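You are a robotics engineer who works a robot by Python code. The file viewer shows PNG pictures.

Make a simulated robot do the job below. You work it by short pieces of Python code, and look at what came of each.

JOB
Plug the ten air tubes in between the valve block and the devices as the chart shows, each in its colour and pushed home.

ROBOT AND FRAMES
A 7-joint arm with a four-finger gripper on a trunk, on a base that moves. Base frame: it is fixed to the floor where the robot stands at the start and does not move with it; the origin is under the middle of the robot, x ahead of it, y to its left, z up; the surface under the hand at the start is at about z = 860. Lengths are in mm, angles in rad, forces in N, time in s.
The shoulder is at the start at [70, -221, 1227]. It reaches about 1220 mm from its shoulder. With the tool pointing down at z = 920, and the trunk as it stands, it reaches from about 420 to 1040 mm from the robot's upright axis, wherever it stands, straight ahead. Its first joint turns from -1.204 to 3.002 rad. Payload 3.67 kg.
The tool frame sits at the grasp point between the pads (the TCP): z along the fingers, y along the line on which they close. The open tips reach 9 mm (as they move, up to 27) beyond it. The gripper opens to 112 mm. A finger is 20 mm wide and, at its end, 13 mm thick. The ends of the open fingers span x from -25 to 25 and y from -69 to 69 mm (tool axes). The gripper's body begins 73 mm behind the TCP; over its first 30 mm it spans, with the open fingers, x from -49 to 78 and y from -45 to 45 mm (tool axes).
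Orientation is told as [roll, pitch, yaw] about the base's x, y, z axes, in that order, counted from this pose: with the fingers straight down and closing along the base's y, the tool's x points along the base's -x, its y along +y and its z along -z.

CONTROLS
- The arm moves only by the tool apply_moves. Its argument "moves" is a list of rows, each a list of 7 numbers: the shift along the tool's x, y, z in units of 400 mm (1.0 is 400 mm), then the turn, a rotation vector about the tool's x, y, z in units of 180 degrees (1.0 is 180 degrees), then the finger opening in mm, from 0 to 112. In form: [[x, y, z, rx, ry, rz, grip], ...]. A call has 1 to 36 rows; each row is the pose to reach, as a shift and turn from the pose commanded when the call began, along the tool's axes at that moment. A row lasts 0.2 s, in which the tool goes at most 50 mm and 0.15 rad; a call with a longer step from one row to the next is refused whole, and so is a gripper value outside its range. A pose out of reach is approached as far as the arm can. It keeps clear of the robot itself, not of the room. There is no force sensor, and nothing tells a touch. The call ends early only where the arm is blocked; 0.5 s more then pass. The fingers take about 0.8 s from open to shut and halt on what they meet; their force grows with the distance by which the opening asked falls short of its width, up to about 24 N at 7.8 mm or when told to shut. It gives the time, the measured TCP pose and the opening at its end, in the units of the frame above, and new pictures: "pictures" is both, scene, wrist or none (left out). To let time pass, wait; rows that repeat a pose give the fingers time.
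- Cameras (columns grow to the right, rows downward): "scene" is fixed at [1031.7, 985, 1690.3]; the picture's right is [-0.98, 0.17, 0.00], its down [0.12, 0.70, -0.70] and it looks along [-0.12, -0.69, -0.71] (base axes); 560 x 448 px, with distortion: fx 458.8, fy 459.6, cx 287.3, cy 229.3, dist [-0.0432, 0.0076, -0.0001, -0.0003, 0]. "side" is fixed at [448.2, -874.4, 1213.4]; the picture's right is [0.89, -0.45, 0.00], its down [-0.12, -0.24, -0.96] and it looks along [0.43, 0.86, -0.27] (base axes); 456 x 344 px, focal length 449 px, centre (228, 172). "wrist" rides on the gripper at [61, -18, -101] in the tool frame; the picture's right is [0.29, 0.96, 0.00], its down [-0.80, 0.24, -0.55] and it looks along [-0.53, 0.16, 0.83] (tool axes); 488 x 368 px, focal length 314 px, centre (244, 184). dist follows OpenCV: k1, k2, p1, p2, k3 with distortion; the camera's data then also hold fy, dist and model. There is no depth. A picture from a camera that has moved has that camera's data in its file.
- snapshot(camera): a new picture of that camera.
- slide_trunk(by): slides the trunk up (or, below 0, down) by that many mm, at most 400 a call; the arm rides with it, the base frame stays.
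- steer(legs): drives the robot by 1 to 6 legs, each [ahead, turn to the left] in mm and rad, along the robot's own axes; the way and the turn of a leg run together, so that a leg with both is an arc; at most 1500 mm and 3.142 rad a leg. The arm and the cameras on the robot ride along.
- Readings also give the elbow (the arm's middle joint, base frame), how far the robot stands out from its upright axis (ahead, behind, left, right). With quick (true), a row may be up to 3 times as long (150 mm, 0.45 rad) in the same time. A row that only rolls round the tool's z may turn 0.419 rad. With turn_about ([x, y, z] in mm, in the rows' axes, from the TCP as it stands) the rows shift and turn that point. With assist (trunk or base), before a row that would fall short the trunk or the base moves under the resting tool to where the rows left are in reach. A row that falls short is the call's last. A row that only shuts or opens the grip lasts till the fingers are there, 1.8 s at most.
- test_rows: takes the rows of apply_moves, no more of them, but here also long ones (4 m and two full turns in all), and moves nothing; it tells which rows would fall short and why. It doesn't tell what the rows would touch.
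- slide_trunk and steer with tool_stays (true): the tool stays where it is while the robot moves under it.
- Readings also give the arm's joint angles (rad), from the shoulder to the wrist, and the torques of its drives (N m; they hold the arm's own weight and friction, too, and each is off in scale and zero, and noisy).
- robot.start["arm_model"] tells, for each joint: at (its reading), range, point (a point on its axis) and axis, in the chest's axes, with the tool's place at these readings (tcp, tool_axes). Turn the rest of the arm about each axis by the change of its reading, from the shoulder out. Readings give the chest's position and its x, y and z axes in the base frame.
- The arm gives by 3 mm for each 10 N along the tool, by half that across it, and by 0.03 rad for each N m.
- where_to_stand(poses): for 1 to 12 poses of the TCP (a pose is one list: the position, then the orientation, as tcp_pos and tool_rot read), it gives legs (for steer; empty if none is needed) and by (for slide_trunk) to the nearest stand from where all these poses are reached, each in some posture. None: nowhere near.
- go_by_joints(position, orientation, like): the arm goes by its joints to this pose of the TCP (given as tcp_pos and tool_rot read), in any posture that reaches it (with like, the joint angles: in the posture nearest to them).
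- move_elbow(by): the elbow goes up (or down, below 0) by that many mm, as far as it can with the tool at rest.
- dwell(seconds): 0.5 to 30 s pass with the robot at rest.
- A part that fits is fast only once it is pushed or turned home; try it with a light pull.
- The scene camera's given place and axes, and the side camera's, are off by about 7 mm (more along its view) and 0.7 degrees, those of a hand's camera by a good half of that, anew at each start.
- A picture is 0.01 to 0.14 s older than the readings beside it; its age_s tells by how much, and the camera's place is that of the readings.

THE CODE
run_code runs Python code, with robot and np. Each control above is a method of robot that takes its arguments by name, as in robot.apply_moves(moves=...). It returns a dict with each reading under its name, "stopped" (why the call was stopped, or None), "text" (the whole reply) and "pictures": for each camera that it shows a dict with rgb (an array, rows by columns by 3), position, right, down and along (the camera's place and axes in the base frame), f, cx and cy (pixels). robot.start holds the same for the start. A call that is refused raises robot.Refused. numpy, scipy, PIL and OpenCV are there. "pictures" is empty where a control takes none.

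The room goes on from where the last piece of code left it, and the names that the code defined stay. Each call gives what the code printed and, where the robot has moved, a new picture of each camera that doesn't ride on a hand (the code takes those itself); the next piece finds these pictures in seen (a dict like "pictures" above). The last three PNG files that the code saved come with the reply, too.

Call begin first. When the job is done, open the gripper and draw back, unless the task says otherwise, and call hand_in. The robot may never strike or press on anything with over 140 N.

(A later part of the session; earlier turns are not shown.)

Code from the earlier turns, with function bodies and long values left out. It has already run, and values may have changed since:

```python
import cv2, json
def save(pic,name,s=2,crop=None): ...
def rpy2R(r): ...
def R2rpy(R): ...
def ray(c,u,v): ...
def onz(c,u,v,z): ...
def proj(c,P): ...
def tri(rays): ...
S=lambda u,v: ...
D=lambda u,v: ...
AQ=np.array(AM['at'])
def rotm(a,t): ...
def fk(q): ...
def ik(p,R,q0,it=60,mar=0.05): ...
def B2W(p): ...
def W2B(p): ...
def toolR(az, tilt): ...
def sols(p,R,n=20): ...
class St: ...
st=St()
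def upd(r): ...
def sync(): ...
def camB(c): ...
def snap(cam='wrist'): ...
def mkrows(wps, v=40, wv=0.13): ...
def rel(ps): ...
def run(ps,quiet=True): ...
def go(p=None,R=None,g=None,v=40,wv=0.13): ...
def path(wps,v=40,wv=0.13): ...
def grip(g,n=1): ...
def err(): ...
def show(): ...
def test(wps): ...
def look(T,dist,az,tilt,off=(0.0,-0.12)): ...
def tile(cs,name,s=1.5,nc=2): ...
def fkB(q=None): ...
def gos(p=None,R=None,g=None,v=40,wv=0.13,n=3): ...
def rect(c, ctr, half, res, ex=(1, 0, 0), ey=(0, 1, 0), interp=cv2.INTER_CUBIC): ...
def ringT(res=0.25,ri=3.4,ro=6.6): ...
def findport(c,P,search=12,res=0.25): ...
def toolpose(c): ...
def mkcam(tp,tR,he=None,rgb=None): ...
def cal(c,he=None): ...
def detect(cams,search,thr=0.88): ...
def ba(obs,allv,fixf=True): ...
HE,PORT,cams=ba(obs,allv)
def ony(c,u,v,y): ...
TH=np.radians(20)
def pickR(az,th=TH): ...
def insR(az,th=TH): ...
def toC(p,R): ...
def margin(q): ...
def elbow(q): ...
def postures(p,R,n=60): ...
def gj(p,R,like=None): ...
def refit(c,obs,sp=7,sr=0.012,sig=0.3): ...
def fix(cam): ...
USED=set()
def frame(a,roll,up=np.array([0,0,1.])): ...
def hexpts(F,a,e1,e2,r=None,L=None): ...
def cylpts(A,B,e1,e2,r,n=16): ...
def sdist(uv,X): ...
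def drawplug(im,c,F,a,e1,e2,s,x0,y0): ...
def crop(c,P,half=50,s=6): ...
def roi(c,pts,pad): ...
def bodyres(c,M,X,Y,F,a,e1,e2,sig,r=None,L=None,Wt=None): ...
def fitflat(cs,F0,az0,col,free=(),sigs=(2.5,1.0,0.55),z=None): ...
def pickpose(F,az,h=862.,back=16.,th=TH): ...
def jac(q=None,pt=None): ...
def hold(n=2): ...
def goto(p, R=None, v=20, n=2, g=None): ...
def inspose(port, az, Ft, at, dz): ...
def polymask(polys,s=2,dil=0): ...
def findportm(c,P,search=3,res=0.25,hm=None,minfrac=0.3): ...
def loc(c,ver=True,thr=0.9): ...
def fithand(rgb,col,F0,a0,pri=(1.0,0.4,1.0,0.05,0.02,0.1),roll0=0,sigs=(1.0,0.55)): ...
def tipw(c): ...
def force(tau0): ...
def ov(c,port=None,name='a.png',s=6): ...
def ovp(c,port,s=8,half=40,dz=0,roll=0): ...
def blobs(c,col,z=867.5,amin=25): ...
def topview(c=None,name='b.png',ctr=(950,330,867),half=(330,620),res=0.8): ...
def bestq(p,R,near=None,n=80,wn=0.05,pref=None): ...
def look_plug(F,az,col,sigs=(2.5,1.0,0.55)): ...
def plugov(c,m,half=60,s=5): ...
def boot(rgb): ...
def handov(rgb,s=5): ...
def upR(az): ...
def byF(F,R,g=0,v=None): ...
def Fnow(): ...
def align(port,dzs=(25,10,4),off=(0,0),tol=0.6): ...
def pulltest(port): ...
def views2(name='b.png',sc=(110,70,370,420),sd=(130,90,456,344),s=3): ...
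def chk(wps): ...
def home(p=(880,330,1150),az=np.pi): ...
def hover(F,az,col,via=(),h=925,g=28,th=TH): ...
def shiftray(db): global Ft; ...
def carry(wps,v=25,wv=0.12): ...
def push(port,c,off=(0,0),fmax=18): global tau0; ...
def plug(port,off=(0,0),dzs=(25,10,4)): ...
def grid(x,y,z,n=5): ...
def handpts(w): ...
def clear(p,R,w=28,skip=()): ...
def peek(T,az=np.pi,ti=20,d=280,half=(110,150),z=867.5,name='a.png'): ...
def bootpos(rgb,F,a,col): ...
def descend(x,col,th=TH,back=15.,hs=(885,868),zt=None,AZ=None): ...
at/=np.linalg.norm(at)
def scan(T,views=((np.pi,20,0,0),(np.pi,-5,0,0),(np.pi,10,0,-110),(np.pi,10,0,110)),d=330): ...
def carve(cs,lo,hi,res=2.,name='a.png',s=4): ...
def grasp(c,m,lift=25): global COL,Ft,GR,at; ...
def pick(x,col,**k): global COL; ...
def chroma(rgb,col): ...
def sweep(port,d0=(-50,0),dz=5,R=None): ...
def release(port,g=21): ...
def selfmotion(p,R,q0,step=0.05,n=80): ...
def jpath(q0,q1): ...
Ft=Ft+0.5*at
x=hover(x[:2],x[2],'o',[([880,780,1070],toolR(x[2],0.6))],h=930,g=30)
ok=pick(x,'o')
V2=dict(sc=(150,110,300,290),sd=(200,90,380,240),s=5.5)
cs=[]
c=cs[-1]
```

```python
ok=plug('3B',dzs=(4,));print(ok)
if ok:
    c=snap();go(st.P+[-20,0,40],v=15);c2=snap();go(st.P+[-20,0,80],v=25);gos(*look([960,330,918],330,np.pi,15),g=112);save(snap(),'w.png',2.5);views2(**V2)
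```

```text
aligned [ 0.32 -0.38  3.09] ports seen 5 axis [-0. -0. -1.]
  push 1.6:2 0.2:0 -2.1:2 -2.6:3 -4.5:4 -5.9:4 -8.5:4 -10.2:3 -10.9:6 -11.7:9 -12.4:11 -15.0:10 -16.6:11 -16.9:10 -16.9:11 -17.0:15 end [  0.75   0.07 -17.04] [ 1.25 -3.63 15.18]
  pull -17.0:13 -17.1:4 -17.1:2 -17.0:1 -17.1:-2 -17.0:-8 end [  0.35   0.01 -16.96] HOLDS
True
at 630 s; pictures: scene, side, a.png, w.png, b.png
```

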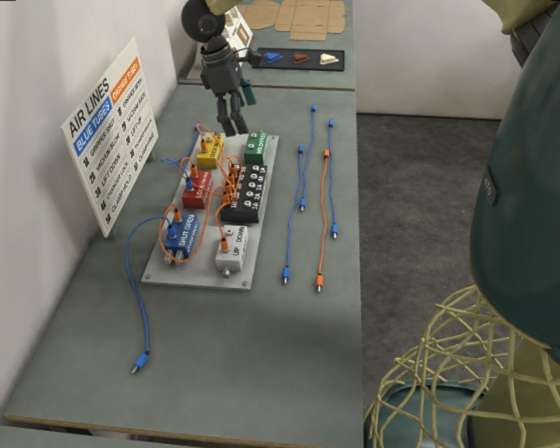

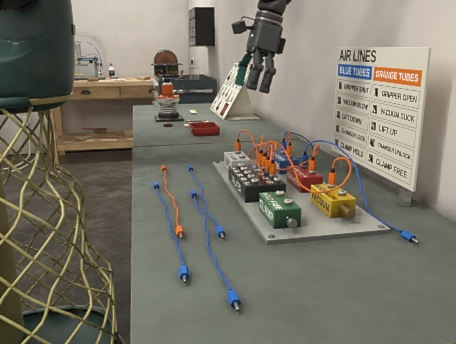

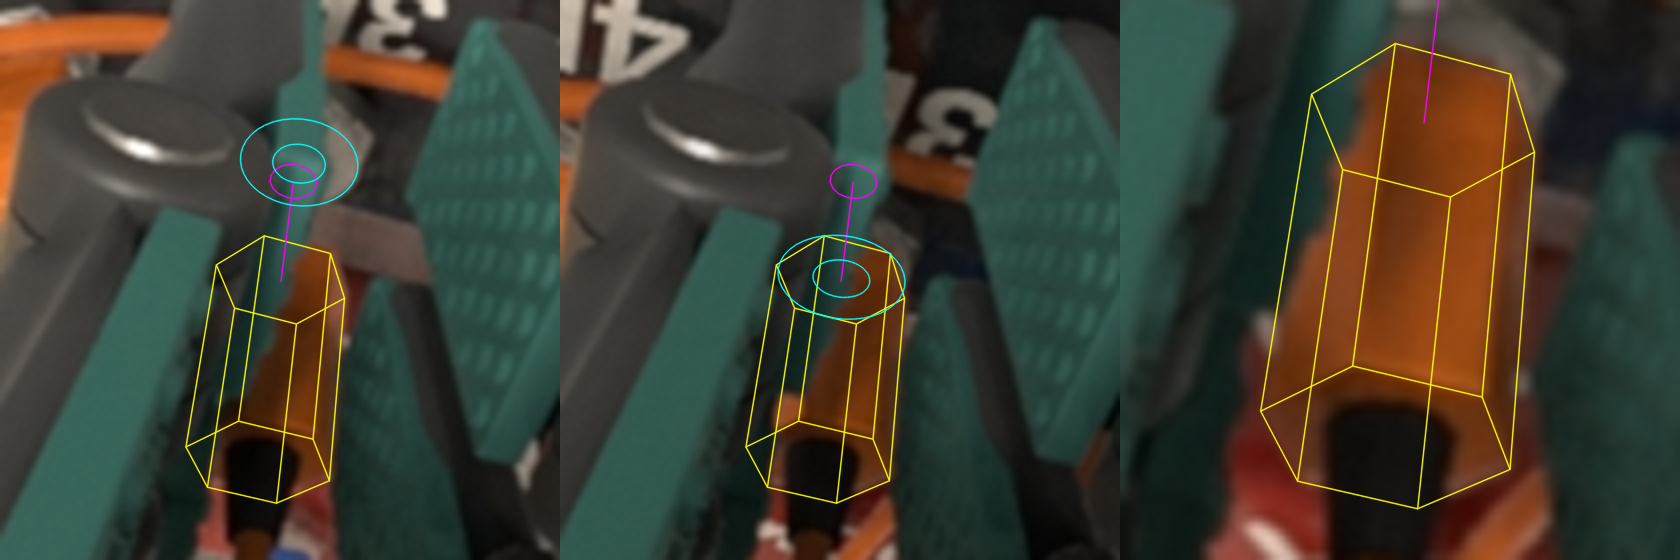

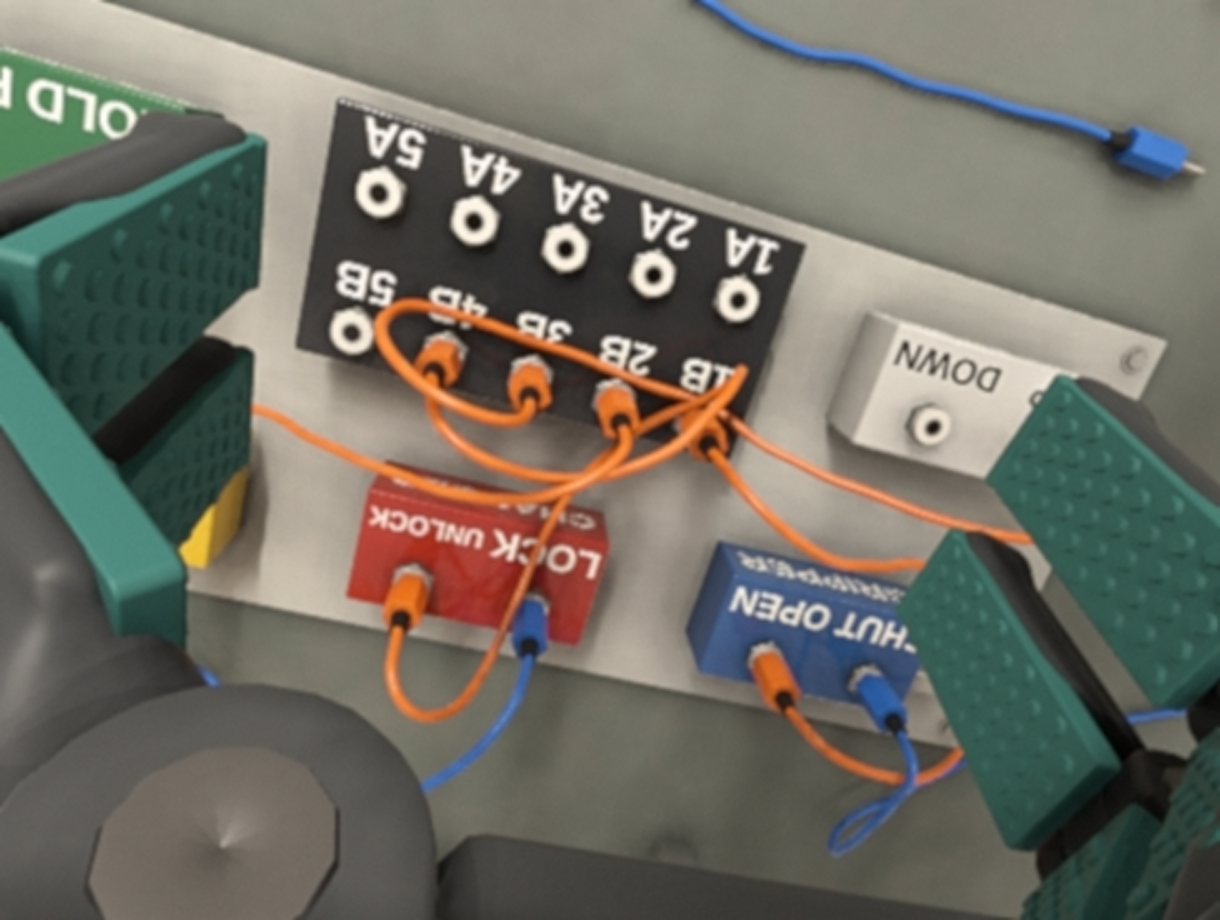

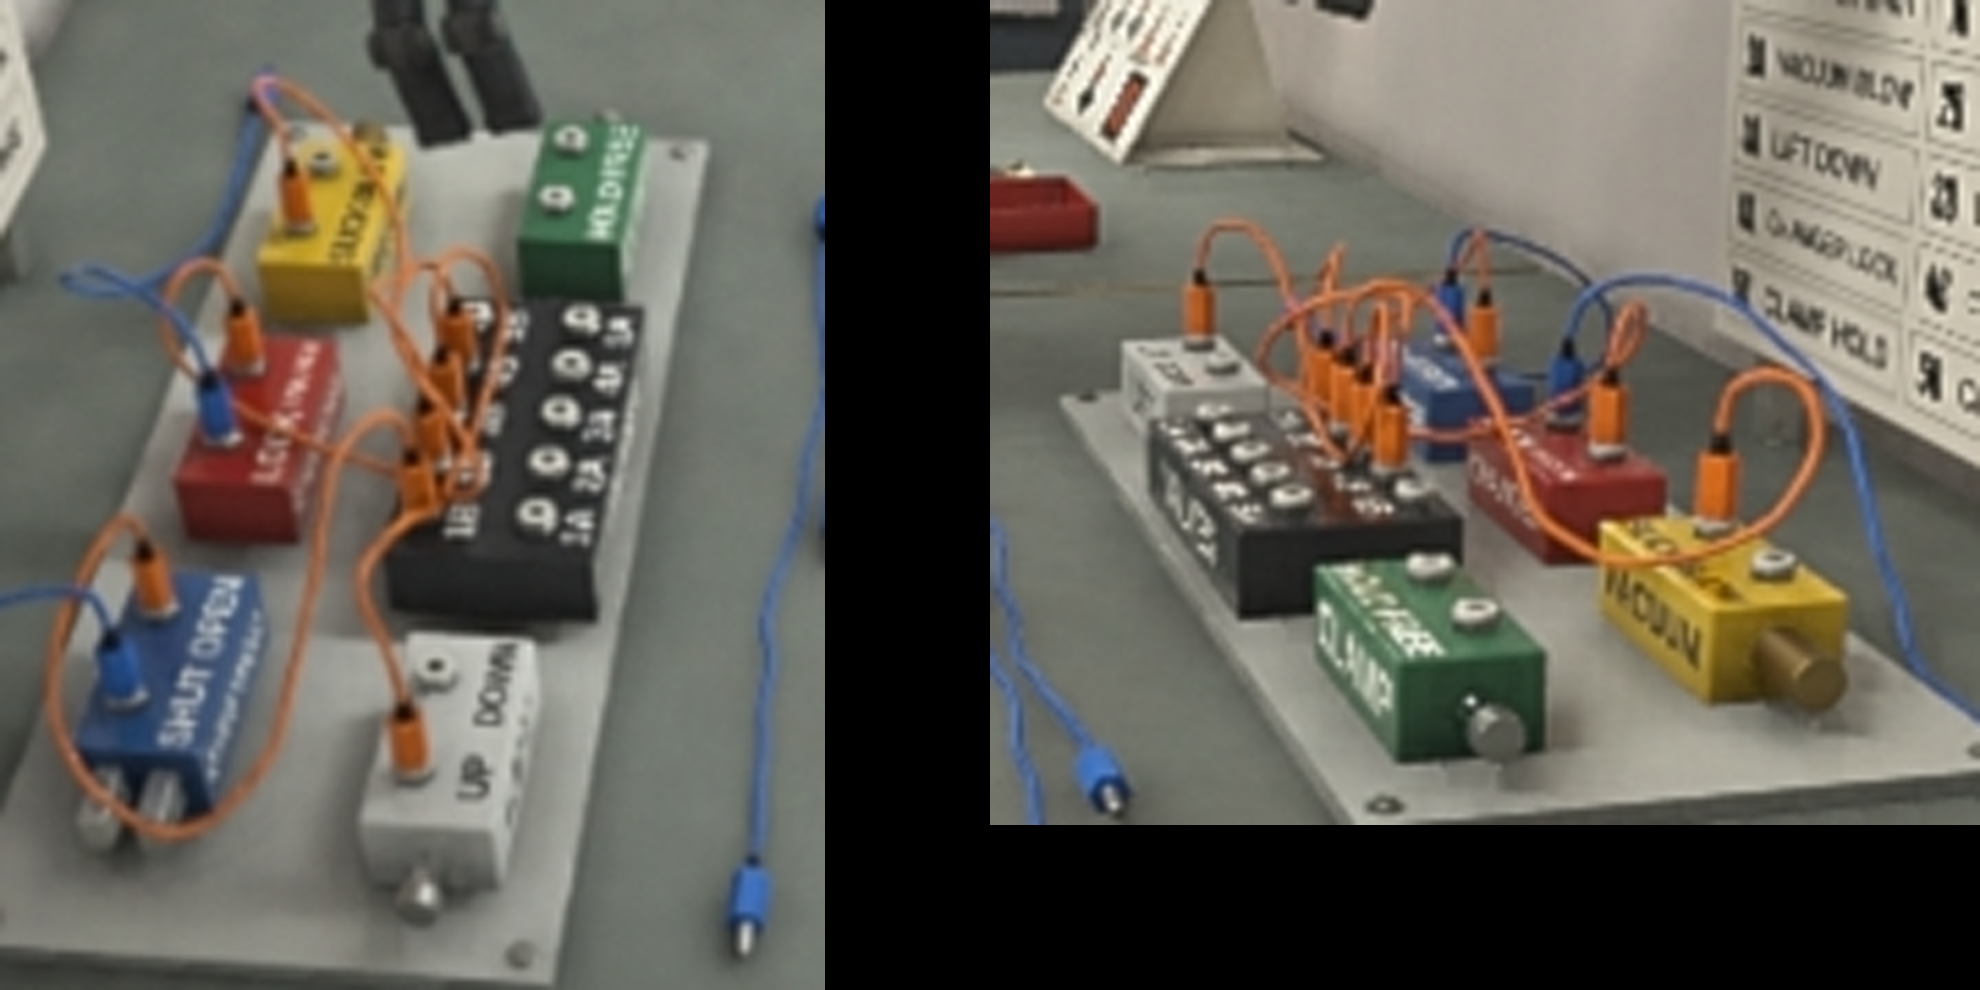

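```python
home((850,200,1150));grip(28)
x=hover(np.array([781,-197.]),-np.pi/2,'b',[([800,-80,1100],toolR(-np.pi/2,0.5))])
```

```text
t 639.0 p [ 778.26 -166.61  957.5 ] err [-2.74  0.92  0.63] [ 1.72  2.75 -0.51] w 28.2 q [ 1.24 -0.11 -1.19  1.8   0.22  0.23 -1.44]
  elbow [ 857.25  489.23 1194.  ]
  hover fit [ 780.89 -193.81   -1.61] e 0.19
at 639 s; pictures: scene, side, w.png
```

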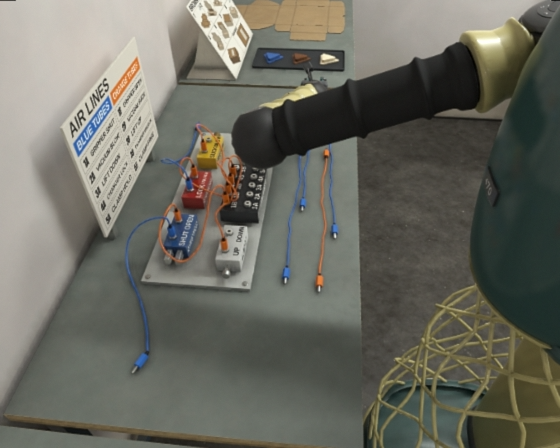

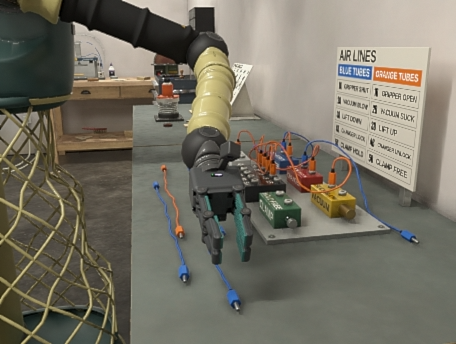

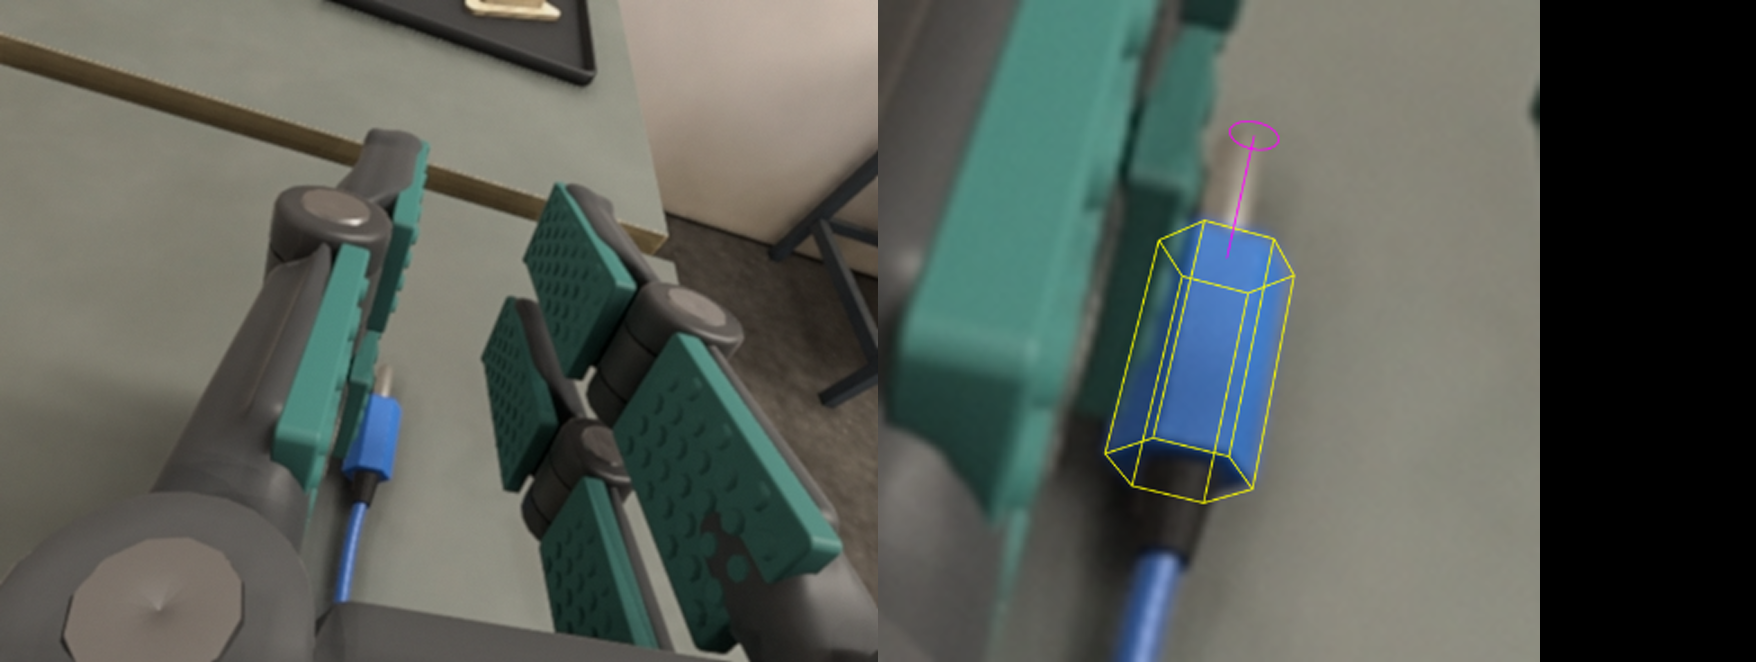

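```python
import inspect
print(x); show()
```

```text
[ 780.89 -193.81   -1.61  867.5     0.      8.     26.      0.  ]
t 639.0 p [ 778.26 -166.61  957.5 ] err [-2.74  0.92  0.63] [ 1.72  2.75 -0.51] w 28.2 q [ 1.24 -0.11 -1.19  1.8   0.22  0.23 -1.44]
at 639 s; pictures: none, as the robot has not moved
```

```python
print(PORT,USED,TH,AQ)
views2()
```

```text
{'FREE': array([948.51,  69.75, 918.11]), 'HOLD': array([948.61, 123.76, 918.22]), 'DOWN': array([949.52, 469.97, 918.24]), 'UP': array([949.67, 524.  , 918.33]), 'BLOW': array([1078.65,   99.45,  918.2 ]), 'SUCK': array([1078.78,  153.49,  918.27]), 'UNLOCK': array([1079.12,  269.57,  918.16]), 'LOCK': array([1079.29,  323.56,  918.19]), 'OPEN': array([1079.56,  439.62,  918.21]), 'SHUT': array([1079.77,  493.66,  918.13]), '5A': array([920.88, 224.9 , 918.27]), '5B': array([974.92, 224.76, 918.17]), '4A': array([920.97, 260.91, 918.26]), '4B': array([975.02, 260.81, 918.14]), '3A': array([921.07, 296.92, 918.27]), '3B': array([975.1 , 296.79, 918.28]), '2A': array([921.14, 332.97, 918.23]), '2B': array([975.2 , 332.82, 918.24]), '1A': array([921.25, 368.96, 918.22]), '1B': array([975.3 , 368.83, 918.22])} {'2B', 'UNLOCK', '4B', 'SUCK', 'SHUT', '3B', '1B', 'UP', 'LOCK', 'OPEN'} 0.3490658503988659 [ 2.78  0.04 -0.09  1.91 -0.   -0.87 -0.1 ]
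at 639 s; pictures: b.png
```

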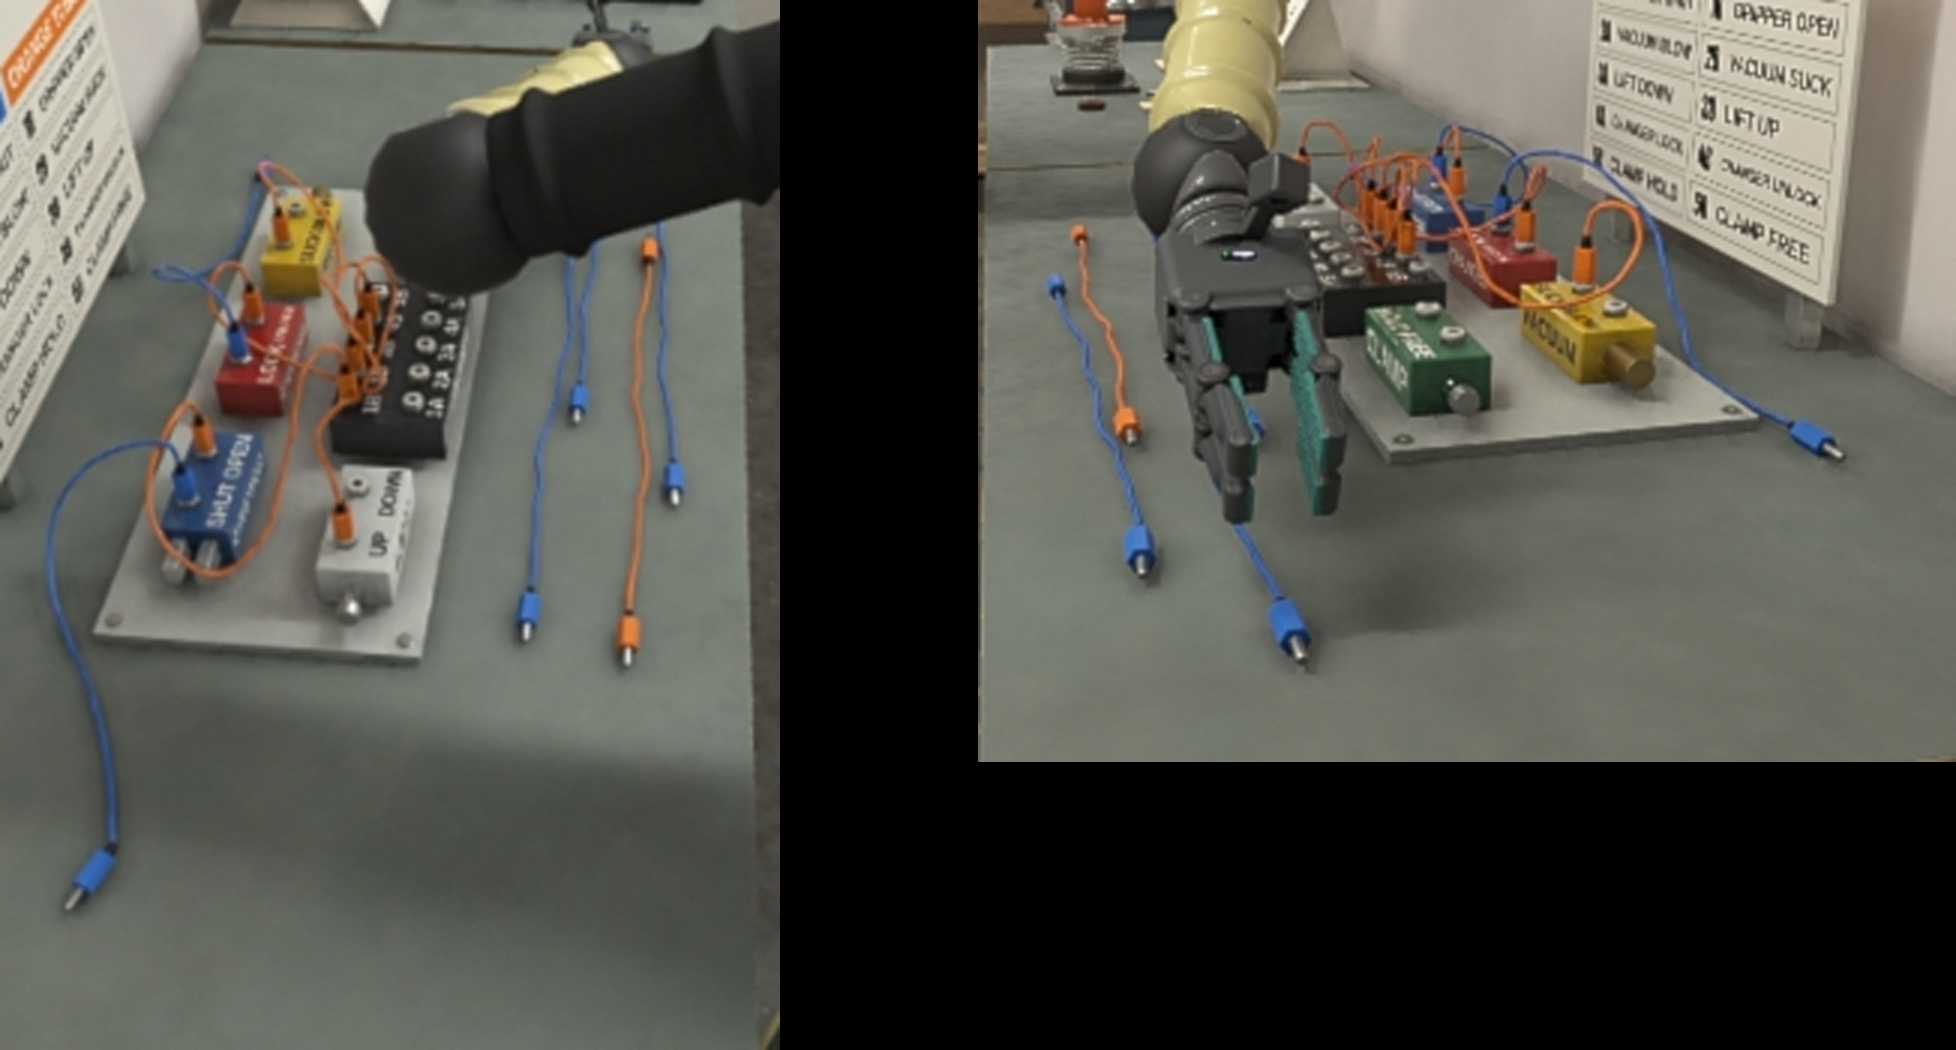

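```python
ok=pick(x,'b');print(ok);show();print(elbow(st.q));views2()
```

```text
  clearance [('plate', 65.4), ('clamp', 85.7), ('clamprod', 100.3)]
  h 885 [ 781.62 -193.52   -1.59] e 0.06 in tool [-36.28   0.14  42.64]
  h 868 [ 782.3  -193.09   -1.58] e 0.09 in tool [-20.62   0.5   38.31]
  low K 863.5/863.2 [ 782.86 -193.63   -1.59] e 0.10 in tool [-15.64   0.7   37.75] dt [-0.02 -0.01]
  Ft [-15.64   0.    37.75] [0.34 0.   0.94] width 16.2 boot before/after [25.3 35.7] [26.6 36.5]
True
t 643.9 p [ 781.65 -163.09  920.  ] err [-1.81 -0.36  0.42] [-3.17  4.1   0.7 ] w 16.2 q [ 1.16 -0.13 -1.2   1.74  0.26  0.18 -1.39]
[ 841.47  495.85 1157.79]
at 644 s; pictures: scene, side, a.png, b.png
```

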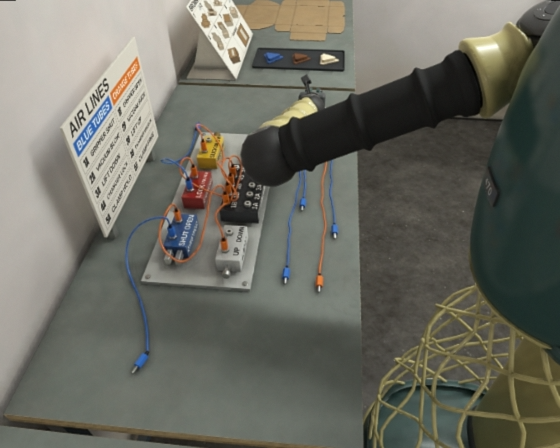

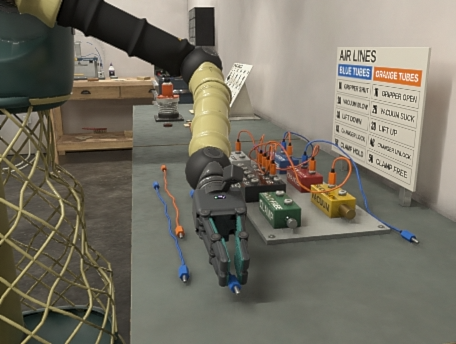

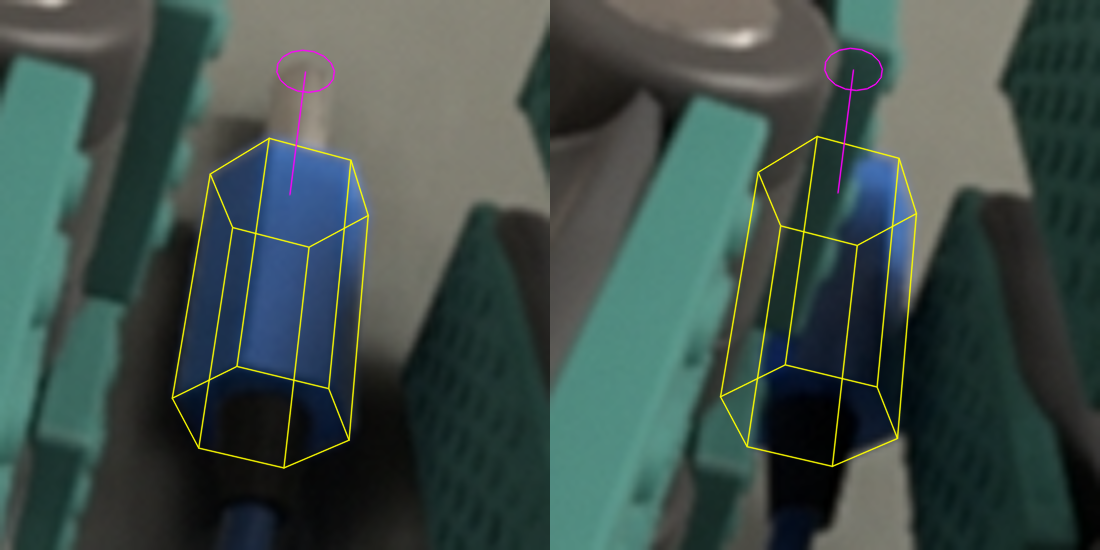

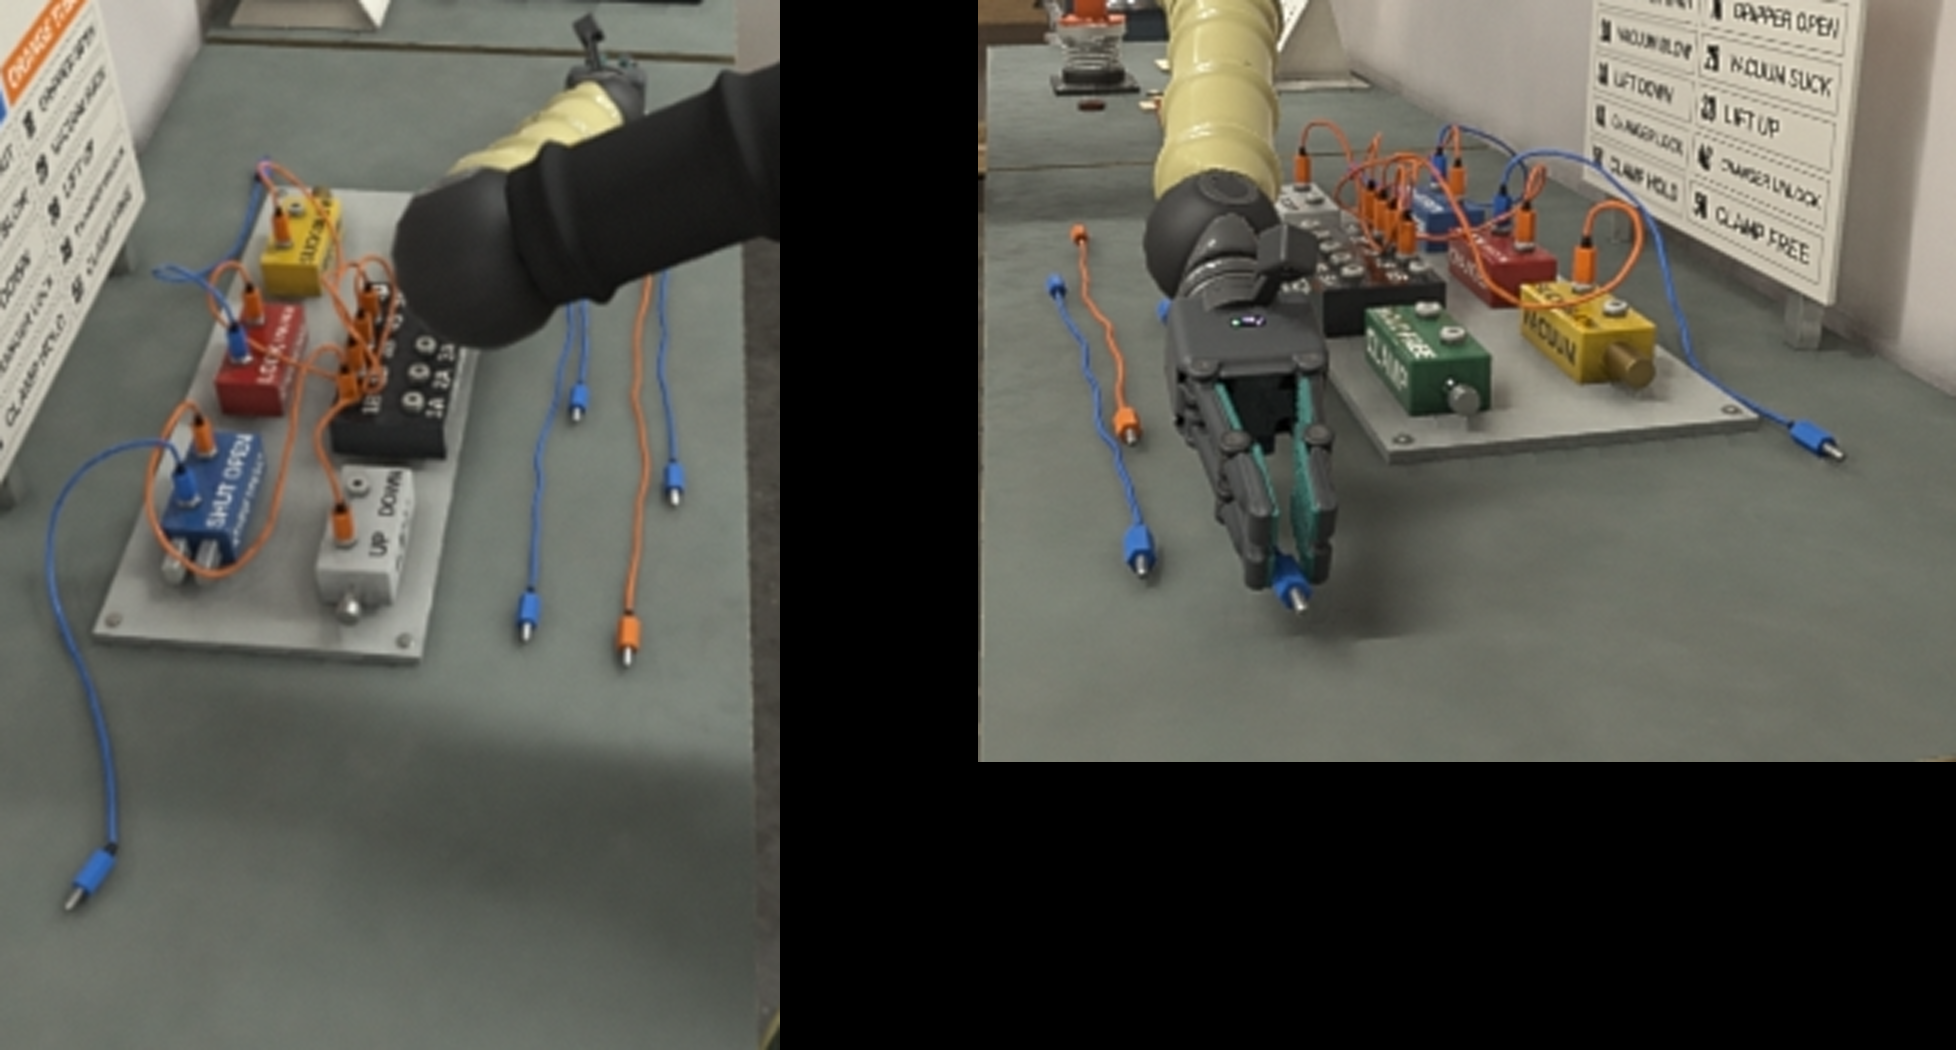

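```python
Ft=Ft+0.0*at
az=-1.59
wps=[byF((785,-200,1000),toolR(az,0.95)),byF((785,-200,1150),toolR(az,0.3)),byF((790,-200,1280),upR(az-0.4))]
print(carry(wps,v=22))
```

```text
t 651.0 p [ 778.91 -226.25 1310.2 ] err [ 0.11 -1.12 -0.01] [ 1.96 -0.87 -0.79] w 16.2 q [ 2.79  0.71 -0.91  1.29  0.17 -1.28 -2.29]
  elbow [ 523.3    81.1  1718.18]
  loc  corr [0. 0. 0.] res 0.00
True
at 652 s; pictures: scene, side, w.png, b.png
```

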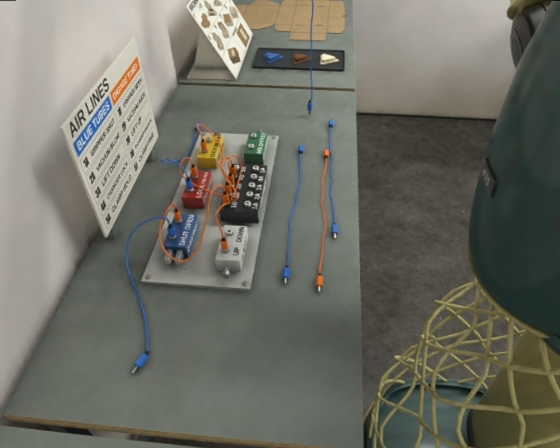

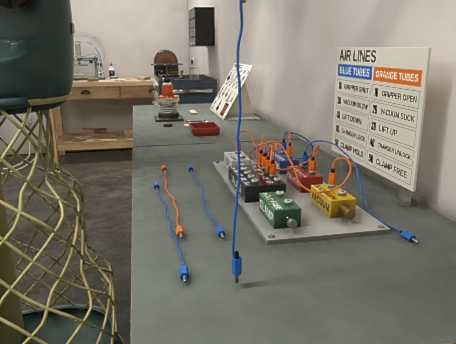

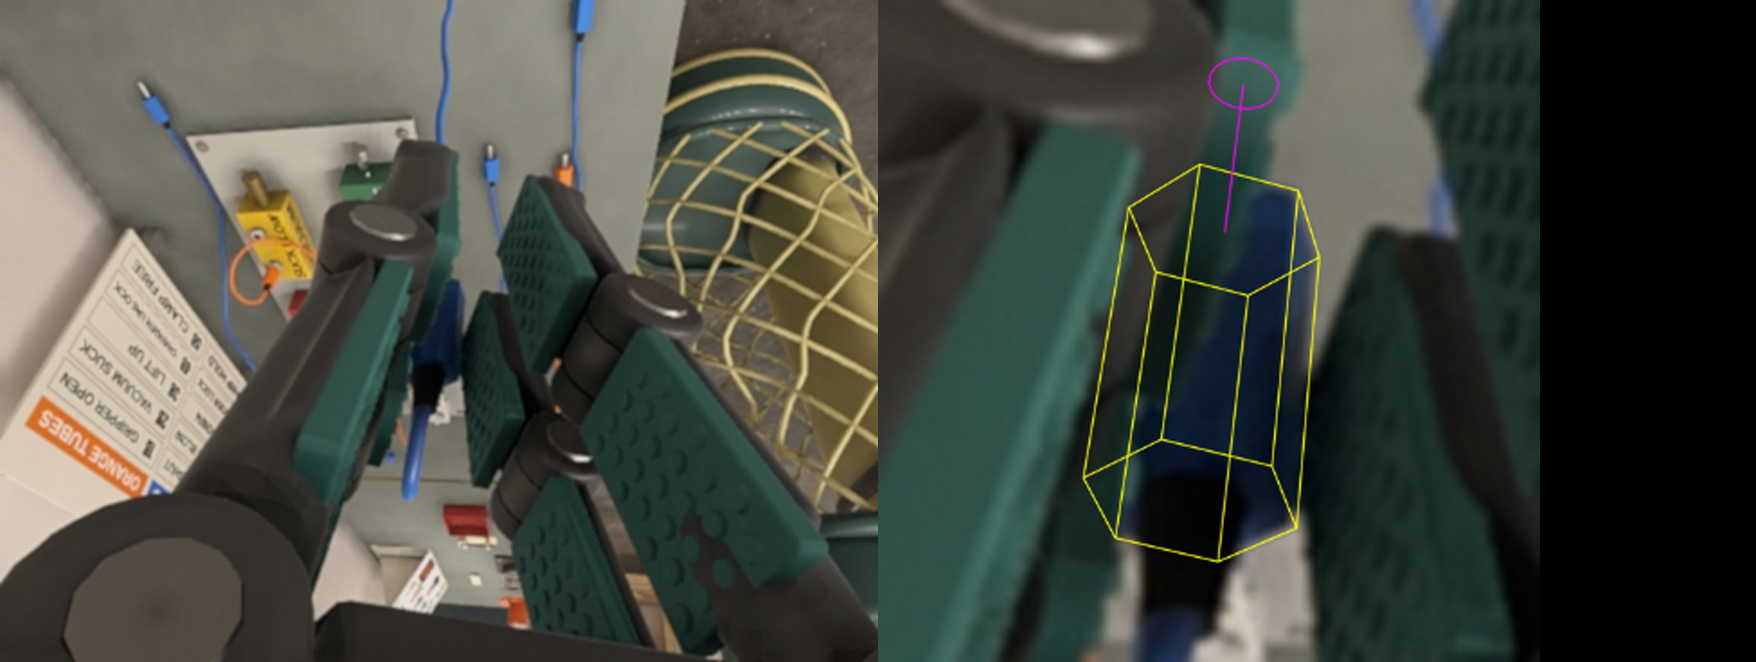

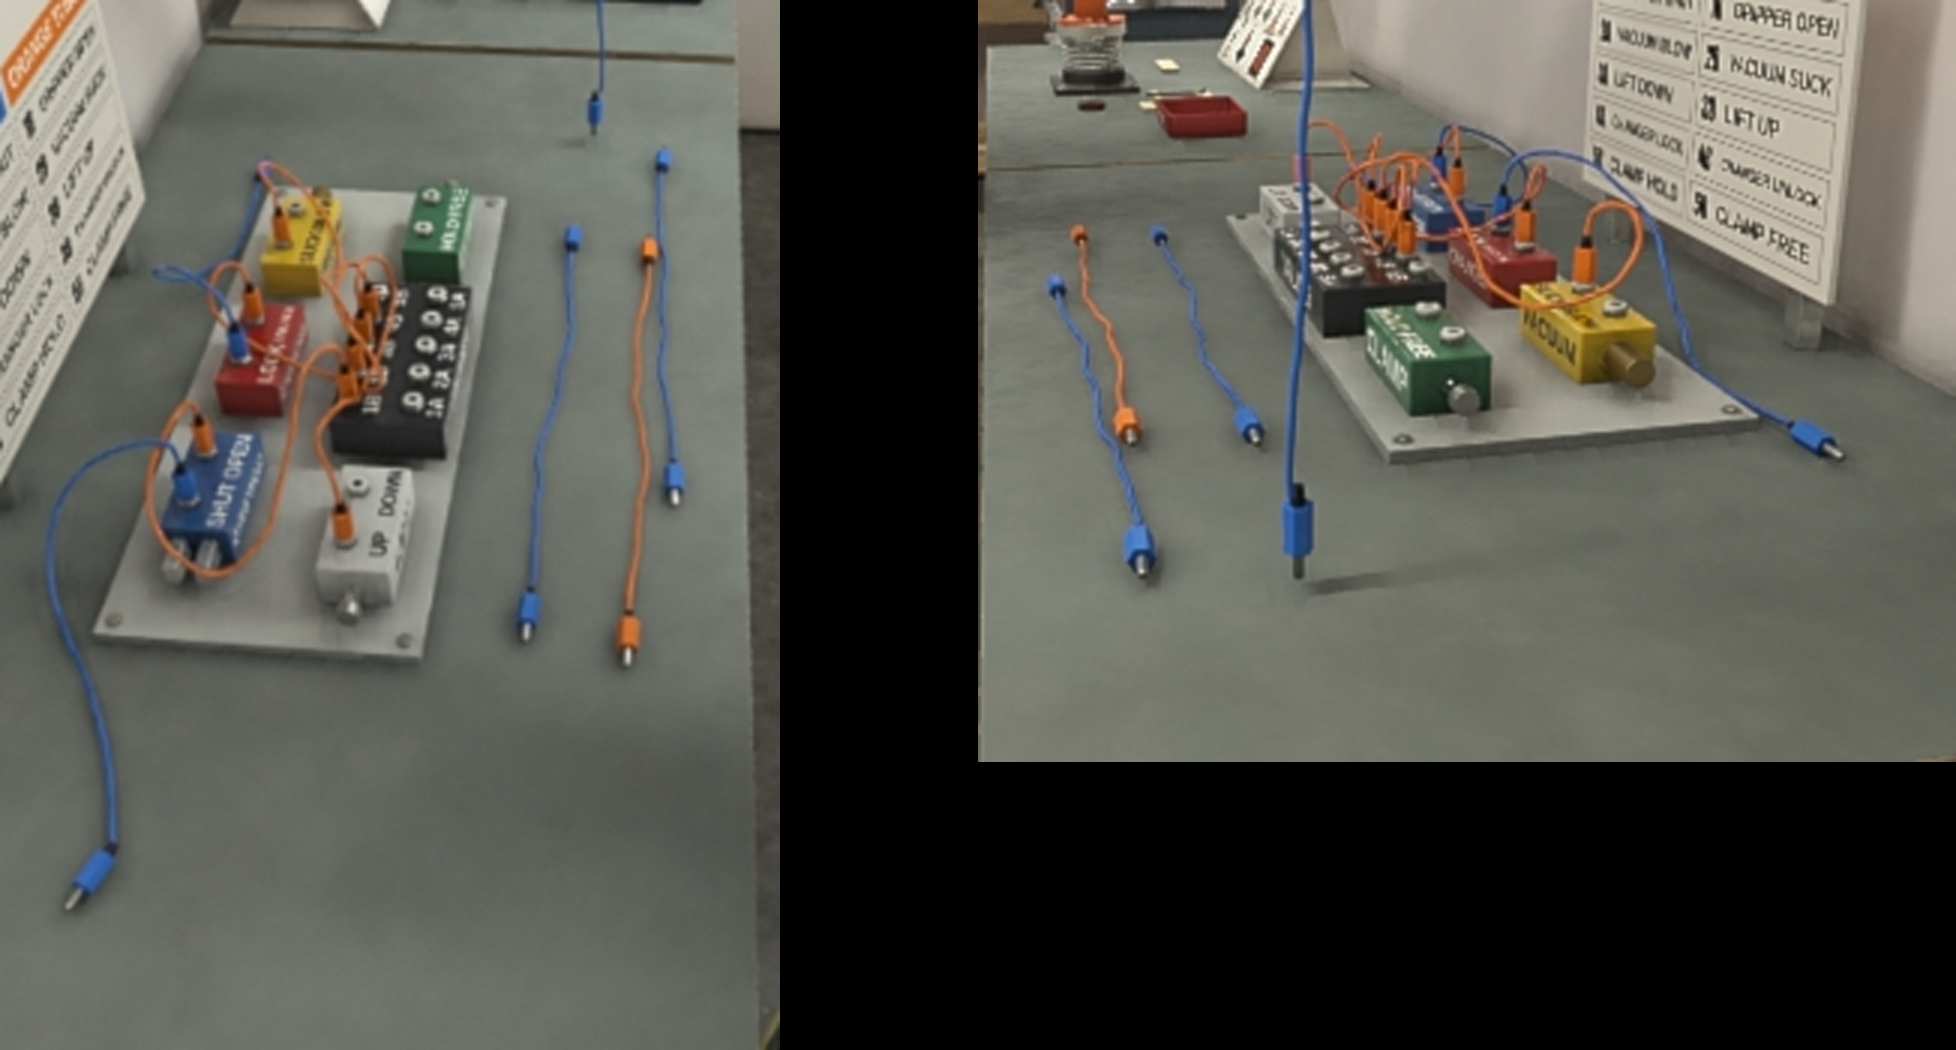

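```python
R=upR(np.pi)
wps=[byF((845,-215,1300),R),byF((845,-215,1262),R,0,10),byF((880,-170,1215),R,0,12),byF((940,-85,1160),R),byF((1010,10,1100),R),byF((1070,90,1030),R)]
print(carry(wps,v=20))
```

```text
t 664.7 p [1041.75   88.79 1059.4 ] err [-0.74 -1.21 -0.81] [-0.94  1.86  1.46] w 16.2 q [ 2.27  0.36 -0.43  1.71  0.95 -0.35 -1.4 ]
  elbow [ 759.52  265.67 1666.82]
  loc BLOW(-0.8,-0.9|0.6) corr [0.4  0.68 0.29] res 0.29
True
at 665 s; pictures: scene, side, w.png, b.png
```

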